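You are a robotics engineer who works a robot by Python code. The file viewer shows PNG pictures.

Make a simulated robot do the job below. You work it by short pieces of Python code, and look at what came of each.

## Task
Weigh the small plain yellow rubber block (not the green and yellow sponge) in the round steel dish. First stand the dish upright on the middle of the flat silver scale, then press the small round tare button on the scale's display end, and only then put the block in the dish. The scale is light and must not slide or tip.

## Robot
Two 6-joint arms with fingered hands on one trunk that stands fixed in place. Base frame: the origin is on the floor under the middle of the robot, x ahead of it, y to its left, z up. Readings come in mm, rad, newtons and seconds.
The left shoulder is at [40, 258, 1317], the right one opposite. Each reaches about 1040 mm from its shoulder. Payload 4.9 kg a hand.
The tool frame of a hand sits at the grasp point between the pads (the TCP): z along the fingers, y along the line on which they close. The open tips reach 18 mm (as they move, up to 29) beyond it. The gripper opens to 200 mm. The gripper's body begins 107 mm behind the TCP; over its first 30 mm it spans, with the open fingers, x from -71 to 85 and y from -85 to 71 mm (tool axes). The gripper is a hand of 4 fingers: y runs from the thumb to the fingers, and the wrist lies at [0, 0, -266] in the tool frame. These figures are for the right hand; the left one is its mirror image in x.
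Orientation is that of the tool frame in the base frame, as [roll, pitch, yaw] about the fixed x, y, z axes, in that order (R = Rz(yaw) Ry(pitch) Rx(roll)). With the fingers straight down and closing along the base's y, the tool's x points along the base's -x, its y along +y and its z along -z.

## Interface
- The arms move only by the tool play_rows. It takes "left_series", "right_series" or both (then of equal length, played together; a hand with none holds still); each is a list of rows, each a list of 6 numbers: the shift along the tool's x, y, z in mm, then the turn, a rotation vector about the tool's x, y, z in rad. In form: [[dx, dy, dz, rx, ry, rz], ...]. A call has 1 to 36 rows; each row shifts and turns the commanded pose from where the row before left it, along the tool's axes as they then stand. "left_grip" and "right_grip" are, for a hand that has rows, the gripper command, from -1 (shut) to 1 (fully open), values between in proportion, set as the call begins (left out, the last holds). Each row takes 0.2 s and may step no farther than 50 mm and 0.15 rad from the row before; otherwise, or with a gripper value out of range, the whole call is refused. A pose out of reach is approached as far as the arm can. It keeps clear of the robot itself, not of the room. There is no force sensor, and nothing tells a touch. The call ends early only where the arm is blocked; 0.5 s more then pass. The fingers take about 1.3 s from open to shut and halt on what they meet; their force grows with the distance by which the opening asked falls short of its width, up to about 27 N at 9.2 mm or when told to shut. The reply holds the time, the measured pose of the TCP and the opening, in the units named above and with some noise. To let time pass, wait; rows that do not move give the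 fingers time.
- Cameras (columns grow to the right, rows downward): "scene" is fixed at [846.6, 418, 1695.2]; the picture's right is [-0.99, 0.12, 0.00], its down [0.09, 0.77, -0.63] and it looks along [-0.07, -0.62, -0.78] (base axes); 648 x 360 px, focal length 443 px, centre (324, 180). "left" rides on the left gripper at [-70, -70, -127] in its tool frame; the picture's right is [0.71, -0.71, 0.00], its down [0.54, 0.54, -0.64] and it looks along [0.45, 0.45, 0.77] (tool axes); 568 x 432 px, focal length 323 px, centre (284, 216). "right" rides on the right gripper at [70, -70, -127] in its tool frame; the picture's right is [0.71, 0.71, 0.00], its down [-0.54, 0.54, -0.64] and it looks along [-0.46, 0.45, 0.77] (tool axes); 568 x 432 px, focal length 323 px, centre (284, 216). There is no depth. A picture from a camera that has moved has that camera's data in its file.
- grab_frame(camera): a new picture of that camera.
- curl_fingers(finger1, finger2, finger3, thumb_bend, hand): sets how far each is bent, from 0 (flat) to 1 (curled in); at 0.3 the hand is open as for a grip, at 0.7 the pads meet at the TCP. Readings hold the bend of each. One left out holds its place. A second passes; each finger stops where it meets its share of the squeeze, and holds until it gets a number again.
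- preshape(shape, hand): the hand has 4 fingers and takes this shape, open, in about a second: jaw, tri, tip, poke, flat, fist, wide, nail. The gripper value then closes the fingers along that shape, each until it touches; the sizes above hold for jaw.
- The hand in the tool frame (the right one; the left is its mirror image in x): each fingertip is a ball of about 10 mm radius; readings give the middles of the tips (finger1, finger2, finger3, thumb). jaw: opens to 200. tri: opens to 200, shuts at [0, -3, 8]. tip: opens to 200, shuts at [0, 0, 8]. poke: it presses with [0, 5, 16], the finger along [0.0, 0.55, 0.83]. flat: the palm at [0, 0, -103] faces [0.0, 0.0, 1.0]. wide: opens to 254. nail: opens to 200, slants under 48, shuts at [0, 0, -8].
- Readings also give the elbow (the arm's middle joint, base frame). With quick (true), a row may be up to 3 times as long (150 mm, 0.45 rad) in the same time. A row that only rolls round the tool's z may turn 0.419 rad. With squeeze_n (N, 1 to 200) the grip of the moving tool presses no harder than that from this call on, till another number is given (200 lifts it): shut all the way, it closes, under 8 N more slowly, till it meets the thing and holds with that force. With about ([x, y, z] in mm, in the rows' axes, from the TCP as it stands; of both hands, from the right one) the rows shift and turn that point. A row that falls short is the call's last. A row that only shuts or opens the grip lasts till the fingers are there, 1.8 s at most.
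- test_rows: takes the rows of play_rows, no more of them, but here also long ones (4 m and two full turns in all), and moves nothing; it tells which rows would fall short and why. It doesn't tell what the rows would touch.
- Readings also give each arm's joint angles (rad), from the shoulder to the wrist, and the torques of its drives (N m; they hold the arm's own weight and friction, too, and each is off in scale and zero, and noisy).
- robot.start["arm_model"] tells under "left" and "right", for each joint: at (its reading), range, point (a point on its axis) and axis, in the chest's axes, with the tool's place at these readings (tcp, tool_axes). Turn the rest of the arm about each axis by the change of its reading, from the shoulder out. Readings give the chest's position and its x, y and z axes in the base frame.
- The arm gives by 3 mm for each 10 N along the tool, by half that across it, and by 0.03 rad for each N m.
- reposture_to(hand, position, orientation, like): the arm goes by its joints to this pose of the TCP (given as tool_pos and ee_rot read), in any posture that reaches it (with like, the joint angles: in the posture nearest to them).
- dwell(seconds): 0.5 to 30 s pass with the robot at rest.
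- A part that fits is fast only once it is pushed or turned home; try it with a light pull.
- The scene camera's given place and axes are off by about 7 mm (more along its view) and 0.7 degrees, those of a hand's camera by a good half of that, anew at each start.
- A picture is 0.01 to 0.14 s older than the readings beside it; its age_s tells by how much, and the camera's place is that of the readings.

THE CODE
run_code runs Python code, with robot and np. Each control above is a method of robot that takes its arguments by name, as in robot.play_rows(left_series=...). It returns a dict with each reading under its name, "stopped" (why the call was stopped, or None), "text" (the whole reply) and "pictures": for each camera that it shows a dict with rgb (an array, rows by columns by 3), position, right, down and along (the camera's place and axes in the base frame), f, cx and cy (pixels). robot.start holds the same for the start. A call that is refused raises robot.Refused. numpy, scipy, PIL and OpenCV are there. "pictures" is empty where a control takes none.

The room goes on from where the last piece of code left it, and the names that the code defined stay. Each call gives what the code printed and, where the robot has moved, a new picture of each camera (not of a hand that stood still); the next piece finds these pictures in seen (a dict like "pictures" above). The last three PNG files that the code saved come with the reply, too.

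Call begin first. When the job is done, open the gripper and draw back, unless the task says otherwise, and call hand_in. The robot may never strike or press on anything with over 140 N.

Request:
begin()

```text
The code runs in /workdir/runs/start0.
time: 0.0
left_tool_pos: [736.6, 258.8, 893.2]
left_ee_rot: [3.141, 0.003, -3.141]
left_finger_gap: 199.9
left_shape: jaw
left_bend: [0.3, 0.3, 0.3, 0.3]
left_fingertips: [[-110.0, 0.5, 8.1], [0.5, 109.9, 8.1], [110.3, 0.2, 7.4], [-0.2, -109.9, 8.3]]
left_joint angles: [0.85, 0.0, 0.0, 0.963, 0.827, -2.281, 2.398]
left_joint torques: [29.94, -0.3, 0.1, 11.1, -0.04, -0.19, -0.3]
left_elbow: [340.3, 259.2, 1096.3]
right_tool_pos: [485.3, -552.7, 1019.9]
right_ee_rot: [3.142, 0.002, 2.625]
right_finger_gap: 199.8
right_shape: jaw
right_bend: [0.3, 0.3, 0.3, 0.3]
right_fingertips: [[108.8, -0.3, 8.7], [0.3, 109.2, 8.8], [-109.6, -0.5, 7.6], [-0.1, -110.2, 7.6]]
right_joint angles: [-0.356, 1.972, 0.0, 1.785, -1.63, 1.344, 1.927]
right_joint torques: [23.86, 19.54, 0.11, -1.7, 0.06, 0.03, 0.11]
right_elbow: [120.8, -601.3, 1441.1]
chest position: [-0.8, -0.4, 1316.9]
chest axes: [[1.0, 0.0, 0.0], [0.0, 1.0, 0.0], [0.0, 0.0, 1.0]]
at 0 s; pictures: scene, right, left
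```

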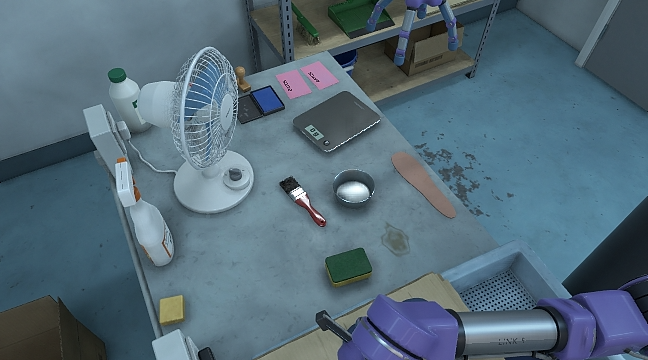

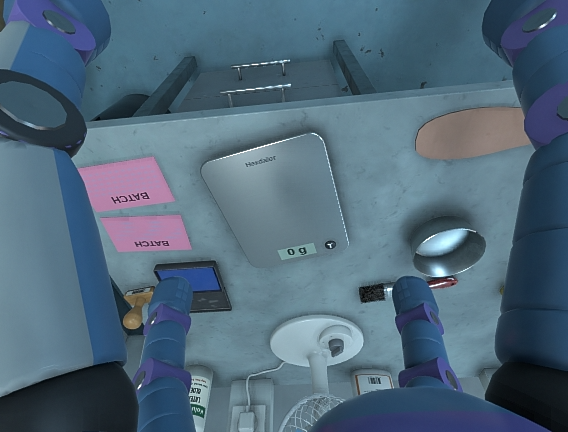

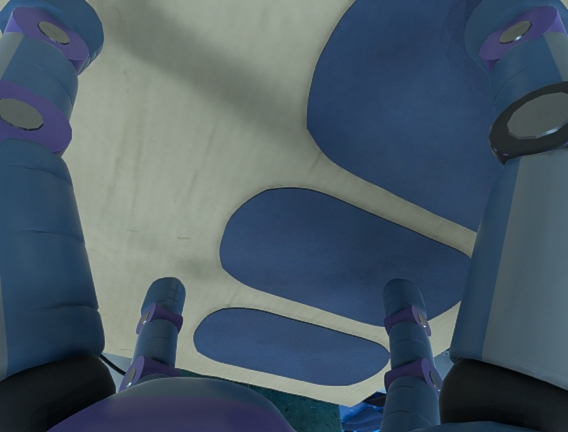

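```python
import numpy as np, cv2
from PIL import Image
S=robot.start
print(S.keys())
for k,v in S['pictures'].items():
    print(k,{a:(b if a!='rgb' else b.shape) for a,b in v.items()})
print(S['arm_model'])
def save(pic,name,sc=2,crop=None):
    im=pic['rgb'] if isinstance(pic,dict) else pic
    if crop: im=im[crop[1]:crop[3],crop[0]:crop[2]]
    im=cv2.resize(np.asarray(im).astype(np.uint8),None,fx=sc,fy=sc,interpolation=cv2.INTER_CUBIC)
    Image.fromarray(im).save(name)
save(S['pictures']['scene'],'a.png',3)
save(S['pictures']['right'],'b.png',3)
```

```text
dict_keys(['stopped', 'text', 'time', 'left_tool_pos', 'left_ee_rot', 'left_finger_gap', 'left_shape', 'left_bend', 'left_fingertips', 'left_joint angles', 'left_joint torques', 'left_elbow', 'right_tool_pos', 'right_ee_rot', 'right_finger_gap', 'right_shape', 'right_bend', 'right_fingertips', 'right_joint angles', 'right_joint torques', 'right_elbow', 'chest position', 'chest axes', 'pictures', 'arm_model'])
scene {'position': array([ 846.6,  418. , 1695.2]), 'right': array([-0.9932,  0.1168,  0.    ]), 'down': array([ 0.0911,  0.7749, -0.6255]), 'along': array([-0.073 , -0.6212, -0.7802]), 'f': 442.6, 'cx': 324.0, 'cy': 180.0, 'age_s': 0.081, 'rgb': (360, 648, 3)}
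right {'position': array([ 389.1, -580.6, 1147.1]), 'right': array([-2.658e-01,  9.640e-01, -3.000e-04]), 'down': array([0.7382, 0.2038, 0.6431]), 'along': array([ 0.62  ,  0.1707, -0.7658]), 'f': 323.1, 'cx': 284.0, 'cy': 216.0, 'age_s': 0.044, 'rgb': (432, 568, 3)}
left {'position': array([ 806. ,  188.7, 1020.3]), 'right': array([-0.7083, -0.7059, -0.0031]), 'down': array([-0.542 ,  0.541 ,  0.6431]), 'along': array([-0.4523,  0.4572, -0.7658]), 'f': 323.1, 'cx': 284.0, 'cy': 216.0, 'age_s': 0.04, 'rgb': (432, 568, 3)}
{'left': {'at': [0.85015, 0.0, 0.0, 0.96377, 0.82729, -2.28184, 2.39843], 'range': [[-1.15192, 2.96706], [-0.40143, 2.56563], [0.0, 0.0], [0.03491, 2.51327], [-2.86234, 2.86234], [-2.86234, 2.86234], [-3.00197, 3.00197]], 'point': [[40.0, 181.6, 0.0], [40.0, 258.1, 0.0], [124.1, 258.1, -73.9], [342.0, 258.1, -221.6], [473.5, 258.1, -222.8], [736.0, 258.1, -157.7], [736.1, 258.2, -212.7]], 'axis': [[0.0, -1.0, 0.0], [0.6599, 0.0, 0.7514], [0.0, 0.0, 0.0], [0.0, -1.0, 0.0], [-0.9706, 0.0, -0.2407], [-0.6389, -0.5862, 0.4983], [-0.0015, -0.0016, 1.0]], 'slides': [False, False, False, False, False, False, False], 'tcp': [736.4, 258.5, -423.4], 'tool_axes': [[-1.0, 0.0009, -0.0015], [0.0009, 1.0, 0.0016], [0.0015, 0.0016, -1.0]]}, 'right': {'at': [-0.3557, 1.97292, 0.0, 1.78512, -1.63084, 1.34408, 1.92597], 'range': [[-1.15192, 2.96706], [-0.40143, 2.56563], [0.0, 0.0], [0.03491, 2.51327], [-2.86234, 2.86234], [-2.86234, 2.86234], [-3.00197, 3.00197]], 'point': [[40.0, -181.7, 0.0], [40.0, -258.1, 0.0], [55.3, -361.1, 41.1], [121.6, -601.5, 125.5], [245.4, -606.1, 81.5], [485.4, -553.1, -31.6], [485.4, -553.1, -86.6]], 'axis': [[0.0, -1.0, 0.0], [-0.9374, 0.0, 0.3482], [0.0, 0.0, 0.0], [0.3204, 0.3913, 0.8627], [0.887, 0.1957, -0.4182], [0.1396, 0.8548, -0.4999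], [0.0004, 0.0003, -1.0]], 'slides': [False, False, False, False, False, False, False], 'tcp': [485.5, -553.1, -297.3], 'tool_axes': [[-0.8693, 0.4942, -0.0002], [0.4942, 0.8693, 0.0004], [0.0004, 0.0003, -1.0]]}}
at 0 s; pictures: a.png, b.png
```

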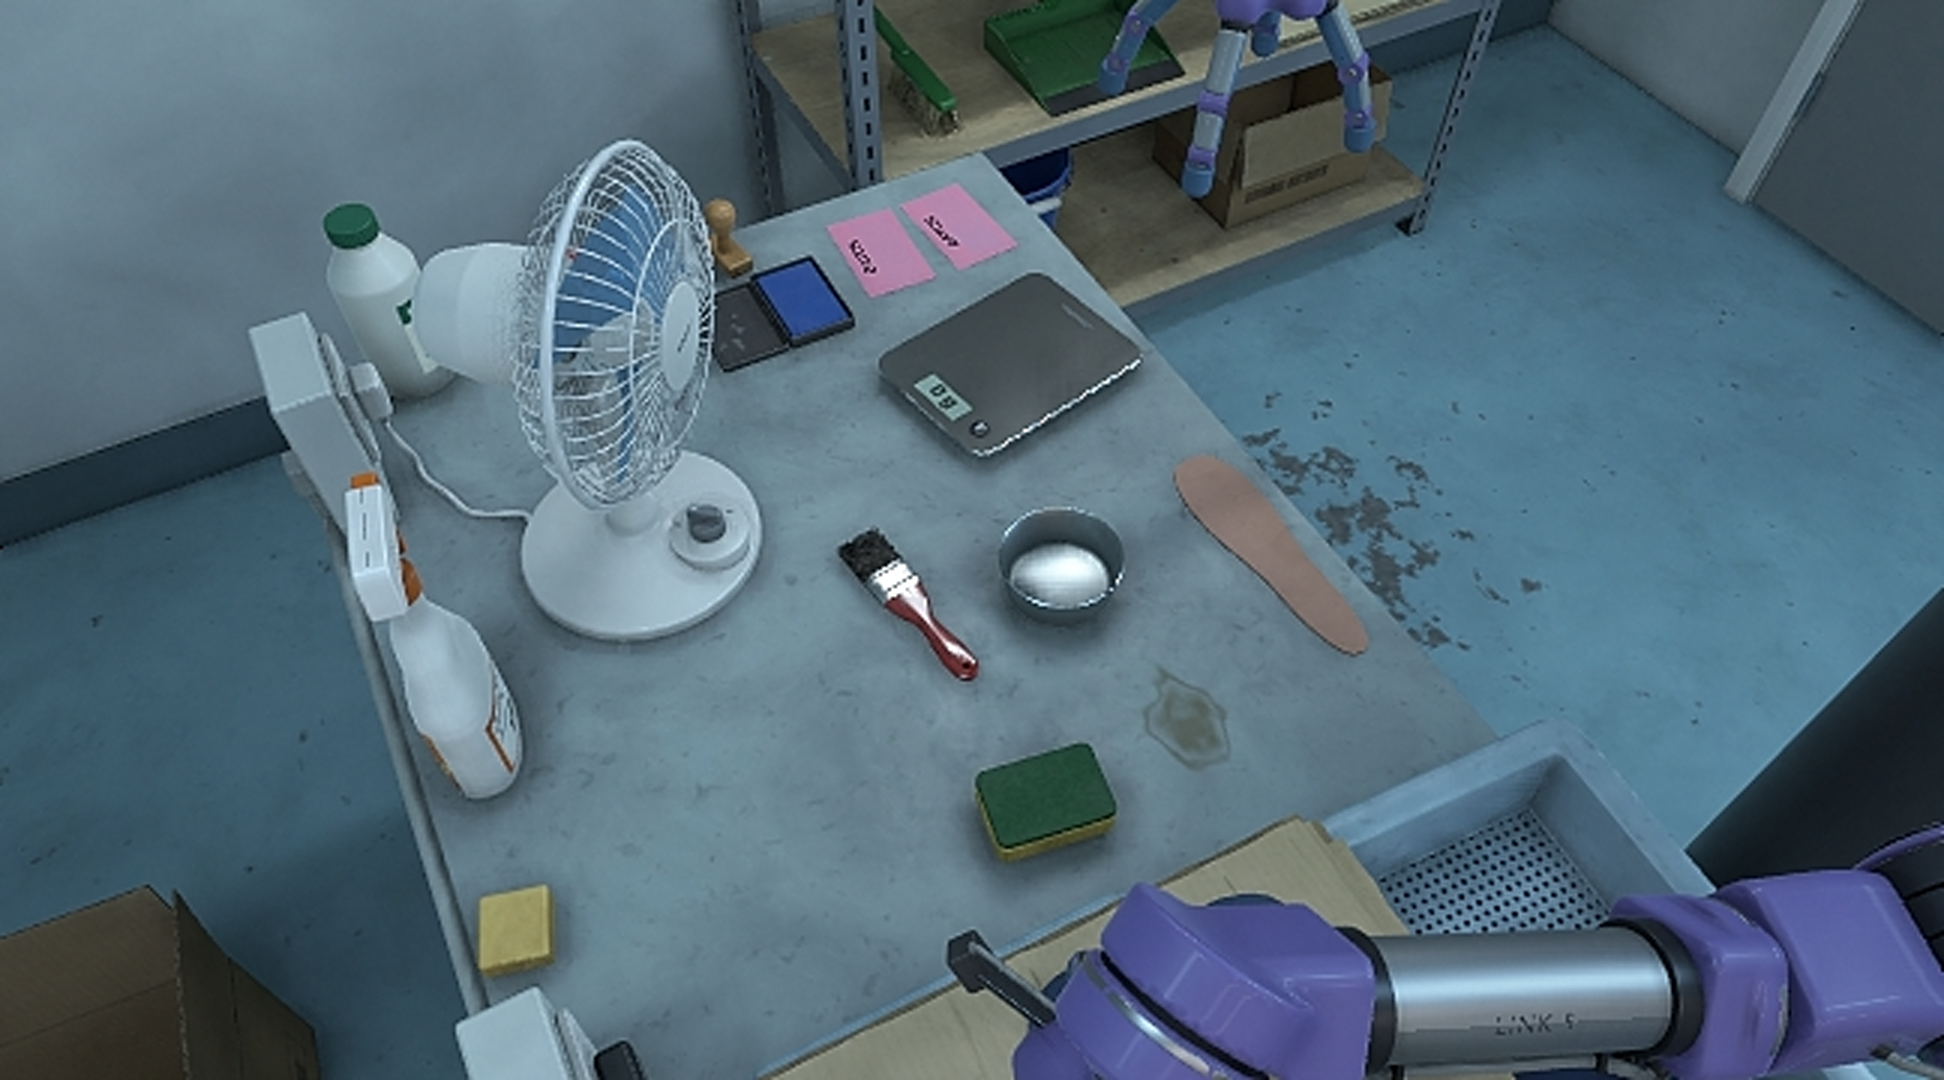

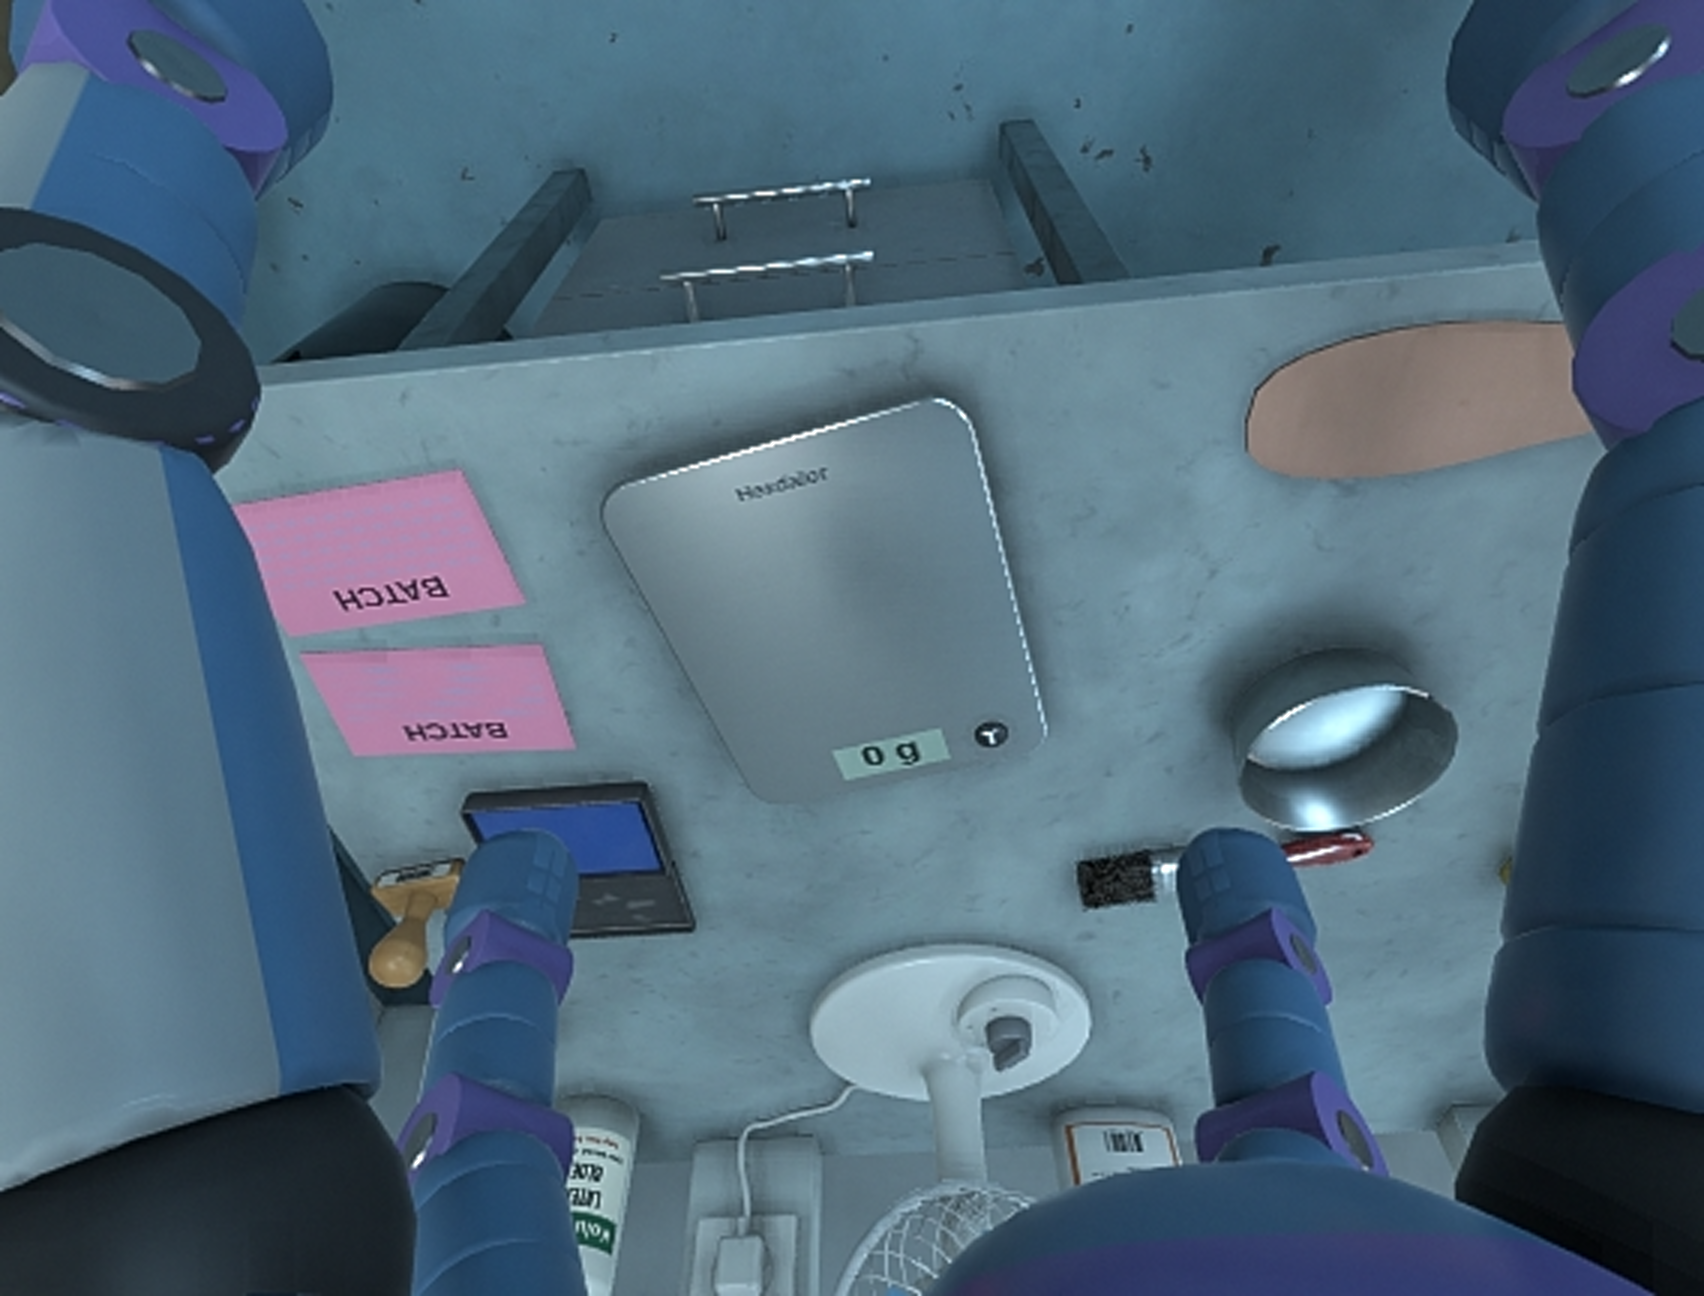

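```python
from scipy.spatial.transform import Rotation as Rot
def ray(p,u,v):
    d=np.array(p['along'])+np.array(p['right'])*(u-p['cx'])/p['f']+np.array(p['down'])*(v-p['cy'])/p['f']
    return np.array(p['position'],float),d/np.linalg.norm(d)
def tri(*obs):
    A=np.zeros((3,3));b=np.zeros(3);rs=[]
    for p,u,v in obs:
        o,d=ray(p,u,v);M=np.eye(3)-np.outer(d,d);A+=M;b+=M@o;rs.append((o,M))
    x=np.linalg.solve(A,b)
    return x.round(1),[round(float(np.linalg.norm(M@(x-o))),1) for o,M in rs]
def onz(p,u,v,z):
    o,d=ray(p,u,v);return (o+d*(z-o[2])/d[2]).round(1)
def proj(p,X):
    d=np.array(X,float)-p['position'];z=d@p['along']
    return np.array([p['cx']+p['f']*(d@p['right'])/z,p['cy']+p['f']*(d@p['down'])/z])
def un(u,v,sc=3,crop=(0,0)): return ((u+.5)/sc-.5+crop[0],(v+.5)/sc-.5+crop[1])
s0=S['pictures']['scene'];r0=S['pictures']['right']
for n,a,b in [('button',(980,429),(991,735)),('pinkA1',(1016,243),(461,470)),('pinkA2',(960,269),(525,602)),('pinkB1',(934,277),(543,645)),('pinkB2',(872,297),(575,748)),('brushhole',(967,662),(1360,848)),('knob',(706,520),(1008,1045)),('dishrim',(1061,559),(1348,757)),('disp',(942,397),(891,754))]:
    print(n,tri((s0,*un(*a)),(r0,*un(*b))))
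```

```text
button (array([ 730.2, -421.6,  790.9]), [14.0, 14.0])
pinkA1 (array([ 656.8, -701.9,  772.1]), [17.3, 17.3])
pinkA2 (array([ 723. , -668.9,  771.7]), [15.1, 15.1])
pinkB1 (array([ 751.2, -659.3,  770.5]), [16.1, 16.1])
pinkB2 (array([ 819.7, -635.2,  772.2]), [14.2, 14.2])
brushhole (array([ 768.7, -172.1,  783.3]), [15.2, 15.2])
knob (array([ 980.7, -316. ,  819.5]), [12.1, 12.1])
dishrim (array([ 680.1, -250.3,  808.7]), [14.6, 14.6])
disp (array([ 761.2, -467.6,  788.7]), [14.8, 14.8])
at 0 s; pictures: none, as the robot has not moved
```

```python
for n,a,z in [('block',(515,922),790),('sponge',(1045,795),800),('dish',(1061,559),815),('spray',(480,770),770),('fanbase',(640,548),780),('edge far',(470,1000),770),('edge near',(1490,735),770),('corner',(985,153),770),('board',(1300,818),860),('box',(530,990),880)]:
    X=onz(s0,*un(*a),z);print(n,X,np.linalg.norm(X-[40,258,1317]).round(),np.linalg.norm(X-[40,-258,1317]).round())
save(s0,'a.png',6,(100,240,400,360))
save(S['pictures']['left'],'b.png',2)
```

```text
block [1125.5    3.8  790. ] 1233.0 1235.0
sponge [737.7 -46.2 800. ] 920.0 894.0
dish [ 693.  -254.9  815. ] 970.0 824.0
spray [1171.1 -135.1  770. ] 1316.0 1262.0
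fanbase [1052.8 -337.1  780. ] 1292.0 1149.0
edge far [1157.4   48.8  770. ] 1262.0 1281.0
edge near [372.7 -73.  770. ] 721.0 666.0
corner [ 678.4 -893.1  770. ] 1425.0 1054.0
board [572.8  22.9 860. ] 740.0 756.0
box [1084.3   90.7  880. ] 1144.0 1185.0
at 0 s; pictures: a.png, b.png
```

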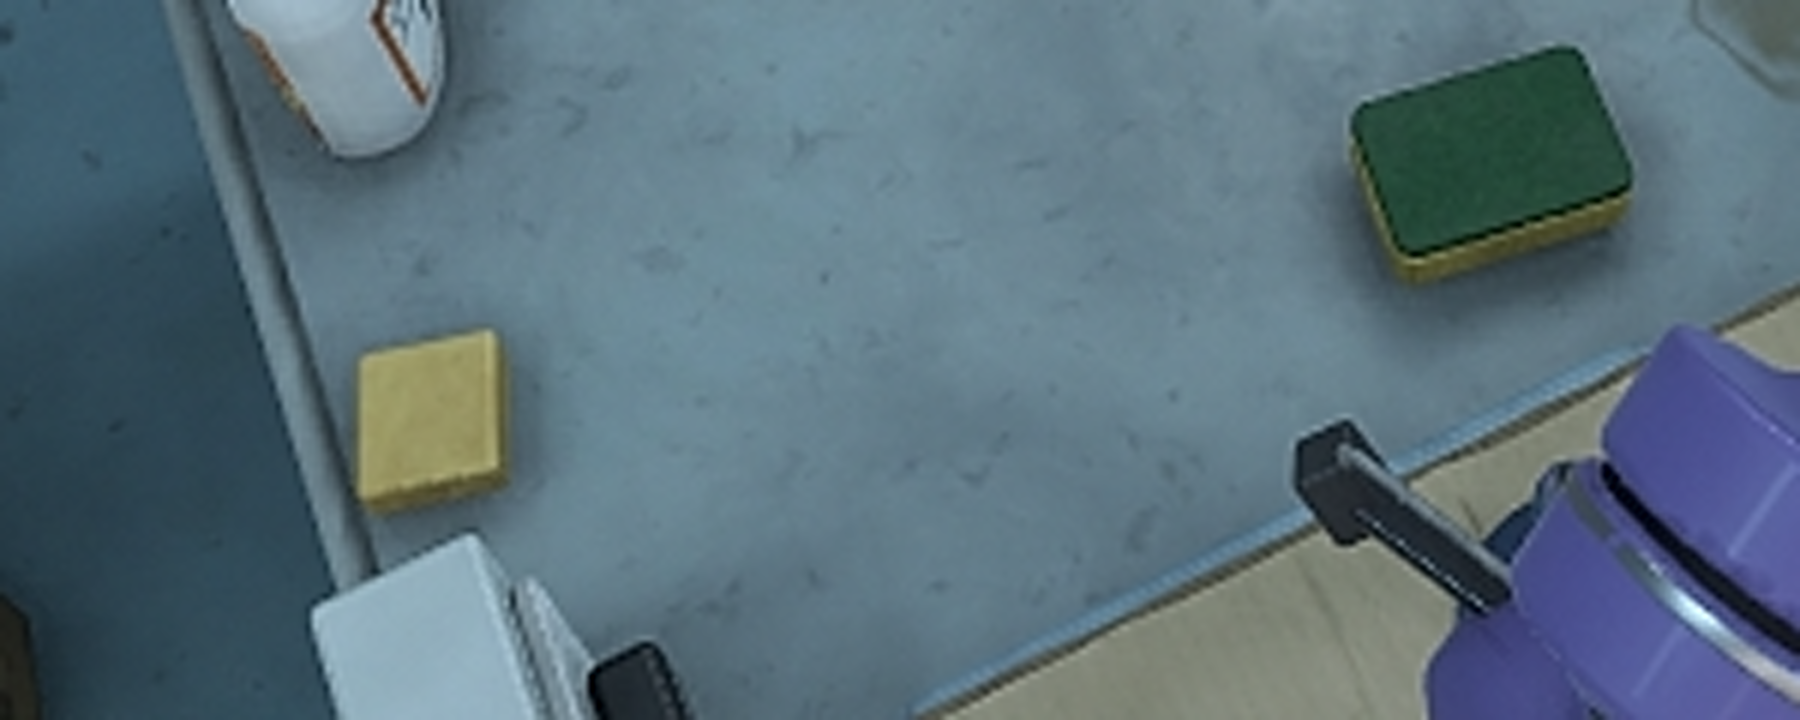

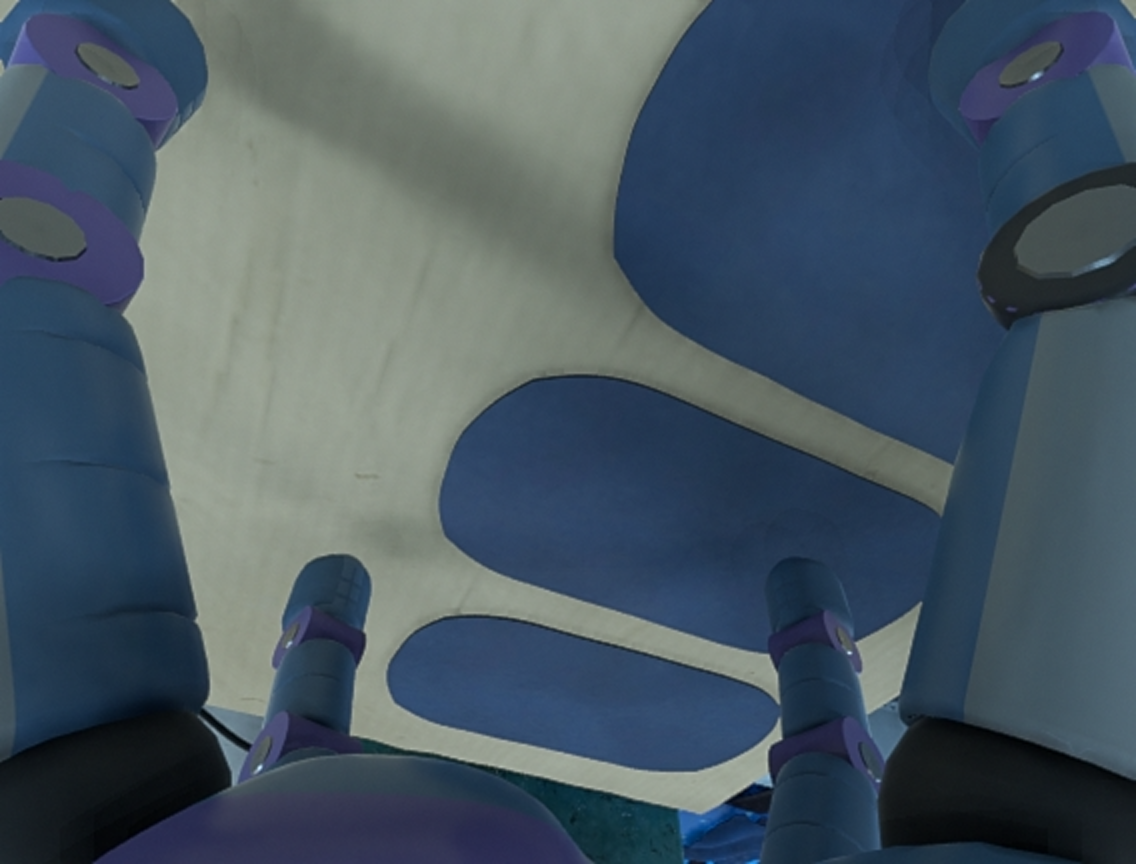

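```python
last=dict(S)
def upd(r):
    global last
    for k,v in r.items():
        if k!='pictures': last[k]=v
    return r
def pose(h):
    return np.array(last[h+'_tool_pos'],float),Rot.from_euler('xyz',last[h+'_ee_rot']).as_matrix()
def mkrows(p0,R0,p1,R1,step=35,rstep=0.12):
    rv=Rot.from_matrix(R0.T@R1).as_rotvec()
    n=int(max(1,np.ceil(np.linalg.norm(p1-p0)/step),np.ceil(np.linalg.norm(rv)/rstep)))
    rows=[];R=R0
    for i in range(n):
        d=R.T@((p1-p0)/n);rows.append([*map(float,d),*map(float,rv/n)]);R=R@Rot.from_rotvec(rv/n).as_matrix()
    return rows
cmd={h:pose(h) for h in('left','right')}
def show(h):
    print(h,'t',last['time'],'pos',last[h+'_tool_pos'],'rot',last[h+'_ee_rot'],'gap',last[h+'_finger_gap'],'q',last[h+'_joint angles'],'elbow',last[h+'_elbow'],'stopped',last.get('stopped'))
def move(h,p=None,R=None,step=35,rstep=0.12,grip=None,test=False,quiet=False,**kw):
    p0,R0=cmd[h]
    p1=p0 if p is None else np.array(p,float);R1=R0 if R is None else R
    rows=mkrows(p0,R0,p1,R1,step,rstep)
    if test:
        print(robot.test_rows(**{h+'_series':rows[:36]})['text']);return
    while rows:
        a={h+'_series':rows[:36]};rows=rows[36:]
        if grip is not None:a[h+'_grip']=grip
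        r=upd(robot.play_rows(**a,**kw))
        if r['stopped']:
            print('STOPPED',r['stopped']);cmd[h]=pose(h);show(h);return r
    cmd[h]=(p1,R1)
    if not quiet: show(h)
    return r
def Rz(a): return Rot.from_euler('z',a,degrees=True).as_matrix()
def Ry(a): return Rot.from_euler('y',a,degrees=True).as_matrix()
def Rx(a): return Rot.from_euler('x',a,degrees=True).as_matrix()
D0=np.diag([-1.,1,-1])
def down(a): return Rz(a)@D0
r=move('left',[700,258,1080],down(0))
print(r['text'])
move('left',[680,200,1080],down(-140),test=True)
```

```text
left t 1.3 pos [717.1, 258.9, 1001.5] rot [3.141, 0.004, -3.141] gap 200.0 q [0.89, 0.002, 0.0, 1.173, 1.293, -2.859, 2.862] elbow [348.0, 258.8, 1109.2] stopped None
time: 1.3
left_tool_pos: [717.1, 258.9, 1001.5]
left_ee_rot: [3.141, 0.004, -3.141]
left_finger_gap: 200.0
left_shape: jaw
left_bend: [0.3, 0.3, 0.3, 0.3]
left_fingertips: [[-110.0, 0.5, 8.1], [0.5, 109.9, 8.1], [110.3, 0.2, 7.4], [-0.2, -109.9, 8.3]]
left_joint angles: [0.89, 0.002, 0.0, 1.173, 1.293, -2.859, 2.862]
left_joint torques: [30.09, 0.59, -0.24, 10.42, 0.08, -0.12, -0.29]
left_elbow: [348.0, 258.8, 1109.2]
left hand out of reach, approached as far as the arm can: row 4 (row 4: joint 5 at its end (1 is at the shoulder); short by 19.0 mm and 0.0 rad)
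right_tool_pos: [485.4, -552.7, 1019.9]
right_ee_rot: [3.142, 0.002, 2.625]
right_finger_gap: 199.8
right_shape: jaw
right_bend: [0.3, 0.3, 0.3, 0.3]
right_fingertips: [[108.8, -0.3, 8.7], [0.3, 109.2, 8.8], [-109.6, -0.5, 7.6], [-0.1, -110.2, 7.6]]
right_joint angles: [-0.356, 1.972, 0.0, 1.785, -1.63, 1.344, 1.927]
right_joint torques: [23.09, 19.82, -0.17, -1.85, 0.1, 0.03, 0.12]
right_elbow: [120.8, -601.3, 1441.1]
left joints allow a turn about the tool's z of: [5.76, 0.0]
chest position: [-0.8, -0.3, 1316.9]
chest axes: [[1.0, 0.0, 0.0], [0.0, 1.0, 0.0], [0.0, 0.0, 1.0]]
left hand would fall short: row 4, 10 (row 4: joint 5 at its end (1 is at the shoulder); short by 3.0 mm and 0.052 rad; no clear posture reaches the last pose from here; it does with the tool turned by [0.262, -0.017, 0.0] rad about the base axes)
left fingertips at the last pose, as now bent (base frame): [[612.0, 129.0, 992.0], [767.0, 115.0, 992.0], [781.0, 270.0, 992.0], [626.0, 284.0, 992.0]]
at 1 s; pictures: scene, left
```

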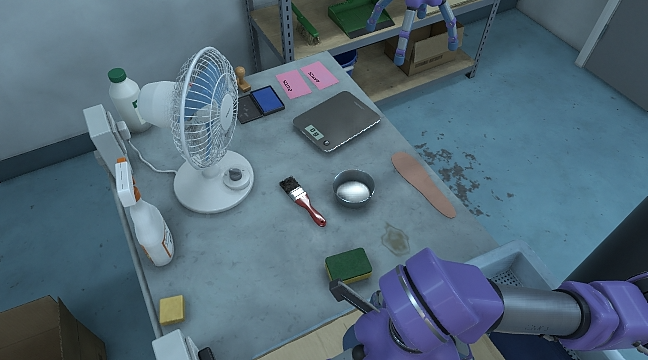

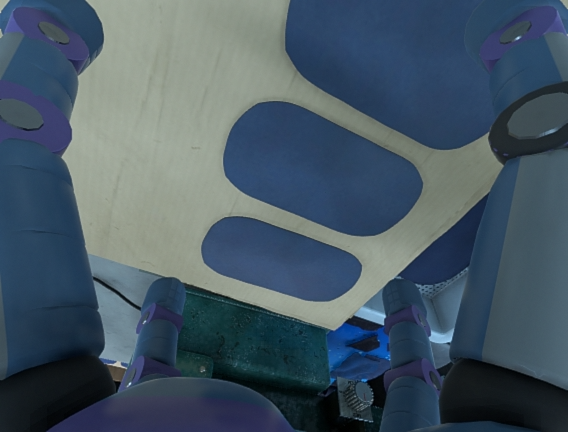

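```python
from scipy.optimize import least_squares
AM=S['arm_model'];CH=np.array([-0.8,-0.4,1316.9])
def fk(h,q,full=False):
    m=AM[h];R=np.eye(3);t=np.zeros(3);pts=[]
    for i in range(7):
        pts.append(R@np.array(m['point'][i])+t+CH)
        if i==2: continue
        a=np.array(m['axis'][i]);a=a/np.linalg.norm(a);p=np.array(m['point'][i])
        Ri=Rot.from_rotvec(a*(q[i]-m['at'][i])).as_matrix()
        t=R@(p-Ri@p)+t;R=R@Ri
    P=R@np.array(m['tcp'])+t+CH;RR=R@np.array(m['tool_axes']).T
    return (P,RR,pts) if full else (P,RR)
IDX=[0,1,3,4,5,6]
def ik(h,p,R,q0=None,n=1,seed=0):
    m=AM[h];lo=np.array([m['range'][i][0] for i in IDX]);hi=np.array([m['range'][i][1] for i in IDX])
    def f(x):
        q=np.zeros(7);q[IDX]=x;P,RR=fk(h,q)
        return np.r_[P-p,300*Rot.from_matrix(R.T@RR).as_rotvec()]
    rng=np.random.default_rng(seed);out=[]
    for k in range(n):
        x0=np.clip(np.array(q0 if q0 is not None else last[h+'_joint angles'])[IDX],lo+1e-3,hi-1e-3) if k==0 else rng.uniform(lo,hi)
        s=least_squares(f,x0,bounds=(lo,hi),max_nfev=40)
        q=np.zeros(7);q[IDX]=s.x;e=np.linalg.norm(s.fun)
        if n==1: return q.round(3),round(e,1)
        if e<2 and not any(np.abs(q-o).max()<0.05 for o in out): out.append(q.round(3))
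    return out
for h in('left','right'):
    print(fk(h,last[h+'_joint angles'])[0],pose(h)[0])
_move=move
def move(h,p=None,R=None,step=35,rstep=0.12,grip=None,test=False,quiet=False,**kw):
    p0,R0=cmd[h]
    p1=p0 if p is None else np.array(p,float);R1=R0 if R is None else R
    rows=mkrows(p0,R0,p1,R1,step,rstep)
    if test:
        print(robot.test_rows(**{h+'_series':rows[:36]})['text']);return
    while rows:
        a={h+'_series':rows[:36]};rows=rows[36:]
        if grip is not None:a[h+'_grip']=grip
        r=upd(robot.play_rows(**a,**kw))
        bad=[l for l in r['text'].split('\n') if 'out of reach' in l or 'short' in l or 'block' in l]
        if r['stopped'] or bad:
            print('STOPPED',r['stopped'],bad);cmd[h]=pose(h);show(h);raise RuntimeError('short')
    cmd[h]=(p1,R1)
    if not quiet: show(h)
    return r
cmd['left']=pose('left')
r=move('left',[717,258,990],down(-70))
L1=robot.grab_frame(camera='left')['pictures']['left']
r=move('left',[717,258,990],down(-150))
L2=robot.grab_frame(camera='left')['pictures']['left']
save(L1,'a.png',2);save(L2,'b.png',3)
```

```text
[ 716.65701291  259.30683624 1000.86285586] [ 717.1  258.9 1001.5]
[ 484.51564352 -553.24521297 1019.22746576] [ 485.4 -552.7 1019.9]
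left t 3.9 pos [715.6, 256.7, 988.7] rot [-3.138, -0.002, 1.915] gap 200.0 q [0.876, -0.003, 0.0, 1.166, 1.236, -2.8, 1.583] elbow [348.1, 255.3, 1102.8] stopped None
left t 6.6 pos [716.9, 255.9, 988.9] rot [-3.142, 0.003, 0.516] gap 200.0 q [0.876, -0.003, 0.0, 1.168, 1.237, -2.8, 0.185] elbow [348.1, 255.3, 1102.8] stopped None
at 7 s; pictures: scene, left, a.png, b.png
```

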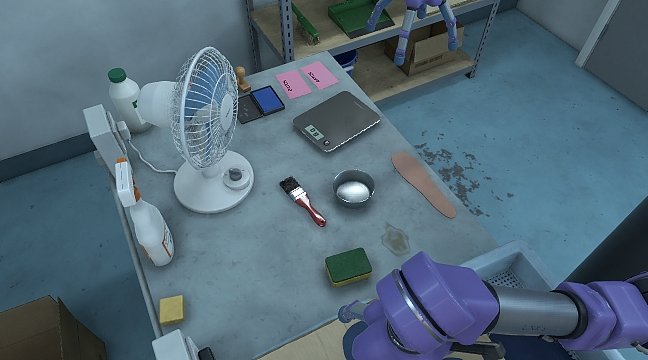

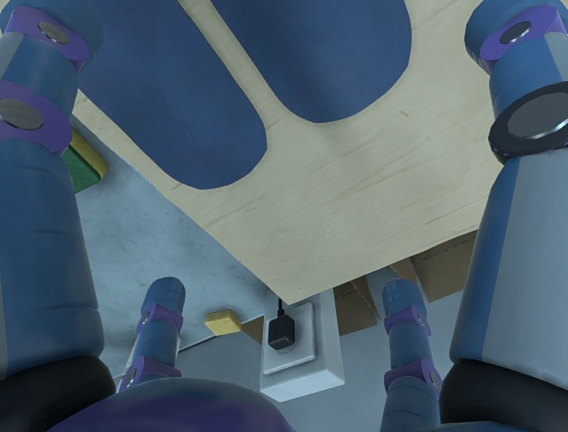

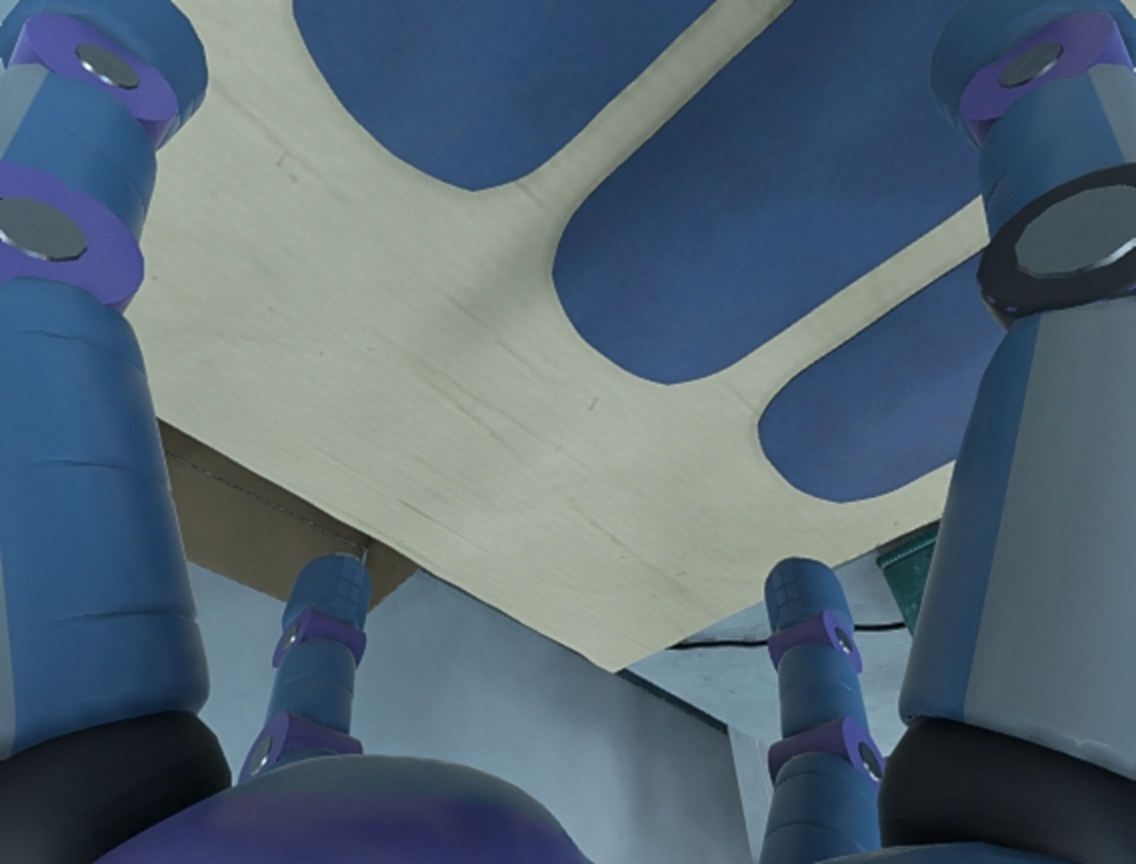

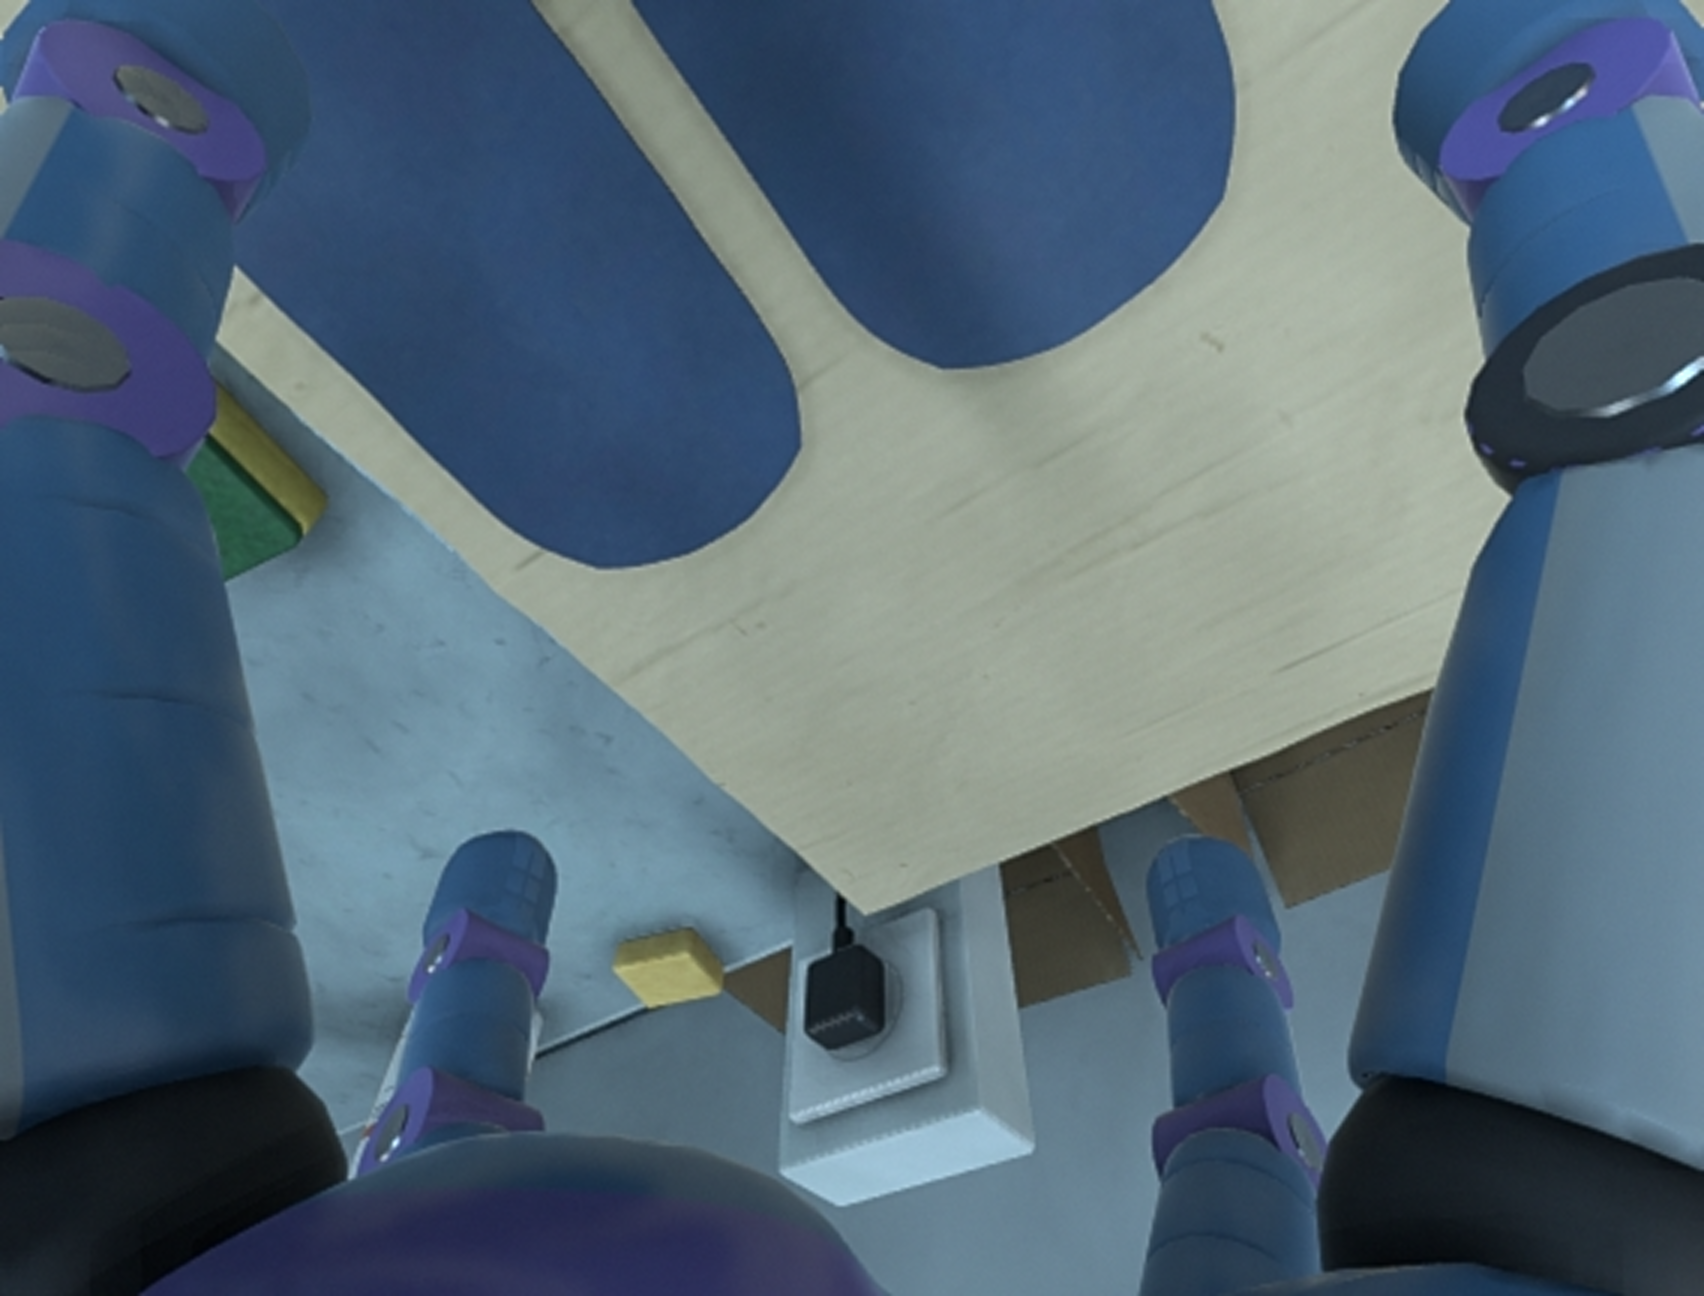

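```python
# block top corners in scene (6x crop 100,240): A(360,355) B(497,330) C(503,478) D(360,498)
cs={'A':((360,355),(648,1006)),'B':((497,330),(614,968)),'C':((503,478),(693,951)),'D':((360,498),(723,988))}
for n,(a,b) in cs.items(): print(n,tri((s0,*un(*a,6,(100,240))),(L2,*un(*b))))
print('sponge corner',tri((s0,*un(1410,255,6,(100,240))),(L2,*un(300,540))))
print('post corner',tri((s0,*un(470,535,6,(100,240))),(L2,*un(782,1168))))
print(L2['position'],L2['along'])
print('board corner',onz(L2,*un(865,915),850))
```

```text
A (array([1157.8,  -15.7,  777.9]), [7.7, 7.7])
B (array([1109.3,  -18.9,  778.2]), [8.3, 8.3])
C (array([1101.4,   38.6,  780.9]), [8.1, 8.1])
D (array([1151.5,   39. ,  777.5]), [8.4, 8.4])
sponge corner (array([775.5, -12.4, 773.9]), [8.2, 8.2])
post corner (array([1068.1,  116.9,  929.2]), [7.3, 7.3])
[ 621.2  282.5 1117. ] [ 0.6192 -0.172  -0.7661]
board corner [994.8 184.5 850. ]
at 7 s; pictures: none, as the robot has not moved
```

```python
def path_ok(h,wps,q0=None,verbose=True):
    q=np.array(q0 if q0 is not None else last[h+'_joint angles']);p0,R0=cmd[h];worst=0
    for p1,R1 in wps:
        p1=np.array(p1,float);rv=Rot.from_matrix(R0.T@R1).as_rotvec()
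        n=int(max(1,np.ceil(np.linalg.norm(p1-p0)/40),np.ceil(np.linalg.norm(rv)/0.15)))
        for i in range(1,n+1):
            q,e=ik(h,p0+(p1-p0)*i/n,R0@Rot.from_rotvec(rv*i/n).as_matrix(),q);worst=max(worst,e)
        if verbose: print(p1,q,'worst',worst,'elbow',fk(h,q,True)[2][3].round())
        p0,R0=p1,R1
    return worst
Ra=Ry(-35)@down(-150)
path_ok('left',[([740,258,1180],Ra),([740,258,1200],Ry(-35)@down(-45)),([740,258,1200],Ry(-35)@down(45))])
move('left',[740,258,1180],Ra)
upd(robot.preshape(shape='wide',hand='left'))
move('left',[740,258,1200],Ry(-35)@down(-45))
L3=robot.grab_frame(camera='left')['pictures']['left']
move('left',[740,258,1200],Ry(-35)@down(45))
L4=robot.grab_frame(camera='left')['pictures']['left']
save(L3,'a.png',2);save(L4,'b.png',2)
```

```text
[ 740.  258. 1180.] [ 8.260e-01  1.000e-03  0.000e+00  1.715e+00  9.870e-01 -2.502e+00
 -6.100e-02] worst 0 elbow [ 336.  258. 1088.]
[ 740.  258. 1200.] [ 8.680e-01  1.000e-03  0.000e+00  1.703e+00  1.038e+00 -2.567e+00
  1.823e+00] worst 0 elbow [ 345.  258. 1101.]
[ 740.  258. 1200.] [ 0.769 -0.084  0.     1.758  0.644 -2.242  3.002] worst 61.9 elbow [ 321.  226. 1072.]
left t 8.2 pos [741.6, 255.3, 1181.5] rot [2.808, -0.518, 0.607] gap 200.0 q [0.833, -0.003, 0.0, 1.71, 0.995, -2.513, -0.056] elbow [336.9, 257.0, 1092.3] stopped None
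left t 12.8 pos [739.1, 256.9, 1199.1] rot [2.681, 0.418, 2.259] gap 253.6 q [0.864, -0.002, 0.0, 1.709, 1.035, -2.566, 1.824] elbow [345.7, 256.1, 1098.4] stopped None
STOPPED None ['left hand out of reach, approached as far as the arm can: row 12 (row 12: joint 6 at its end (1 is at the shoulder); short by 1.0 mm and 0.105 rad)']
left t 15.5 pos [741.5, 255.4, 1197.3] rot [-2.863, 0.553, -2.641] gap 253.6 q [0.862, -0.005, 0.0, 1.703, 1.012, -2.548, 3.012] elbow [343.7, 254.9, 1098.7] stopped None
Traceback (most recent call last):
  File "code7", line 18, in <module>
    move('left',[740,258,1200],Ry(-35)@down(45))
    ~~~~^^^^^^^^^^^^^^^^^^^^^^^^^^^^^^^^^^^^^^^^
  File "code5", line 43, in move
    print('STOPPED',r['stopped'],bad);cmd[h]=pose(h);show(h);raise RuntimeError('short')
                                                             ^^^^^^^^^^^^^^^^^^^^^^^^^^^
RuntimeError: short
at 16 s; pictures: scene, left
```

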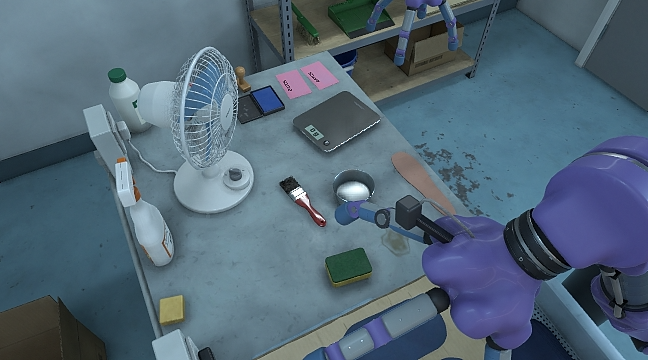

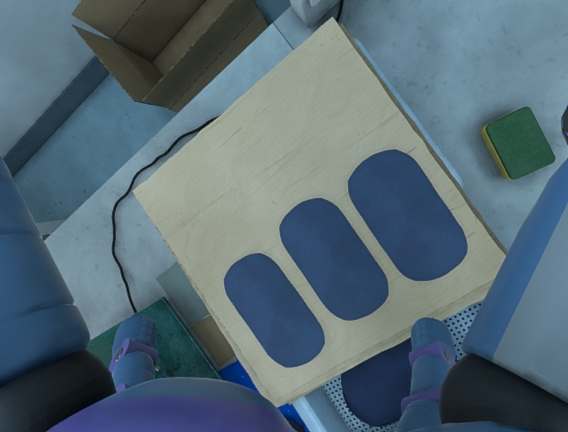

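```python
np.set_printoptions(suppress=True,precision=3,linewidth=150)
L4=seen['left']
save(L3,'a.png',3);save(L4,'b.png',3)
```

```text
at 16 s; pictures: a.png, b.png
```

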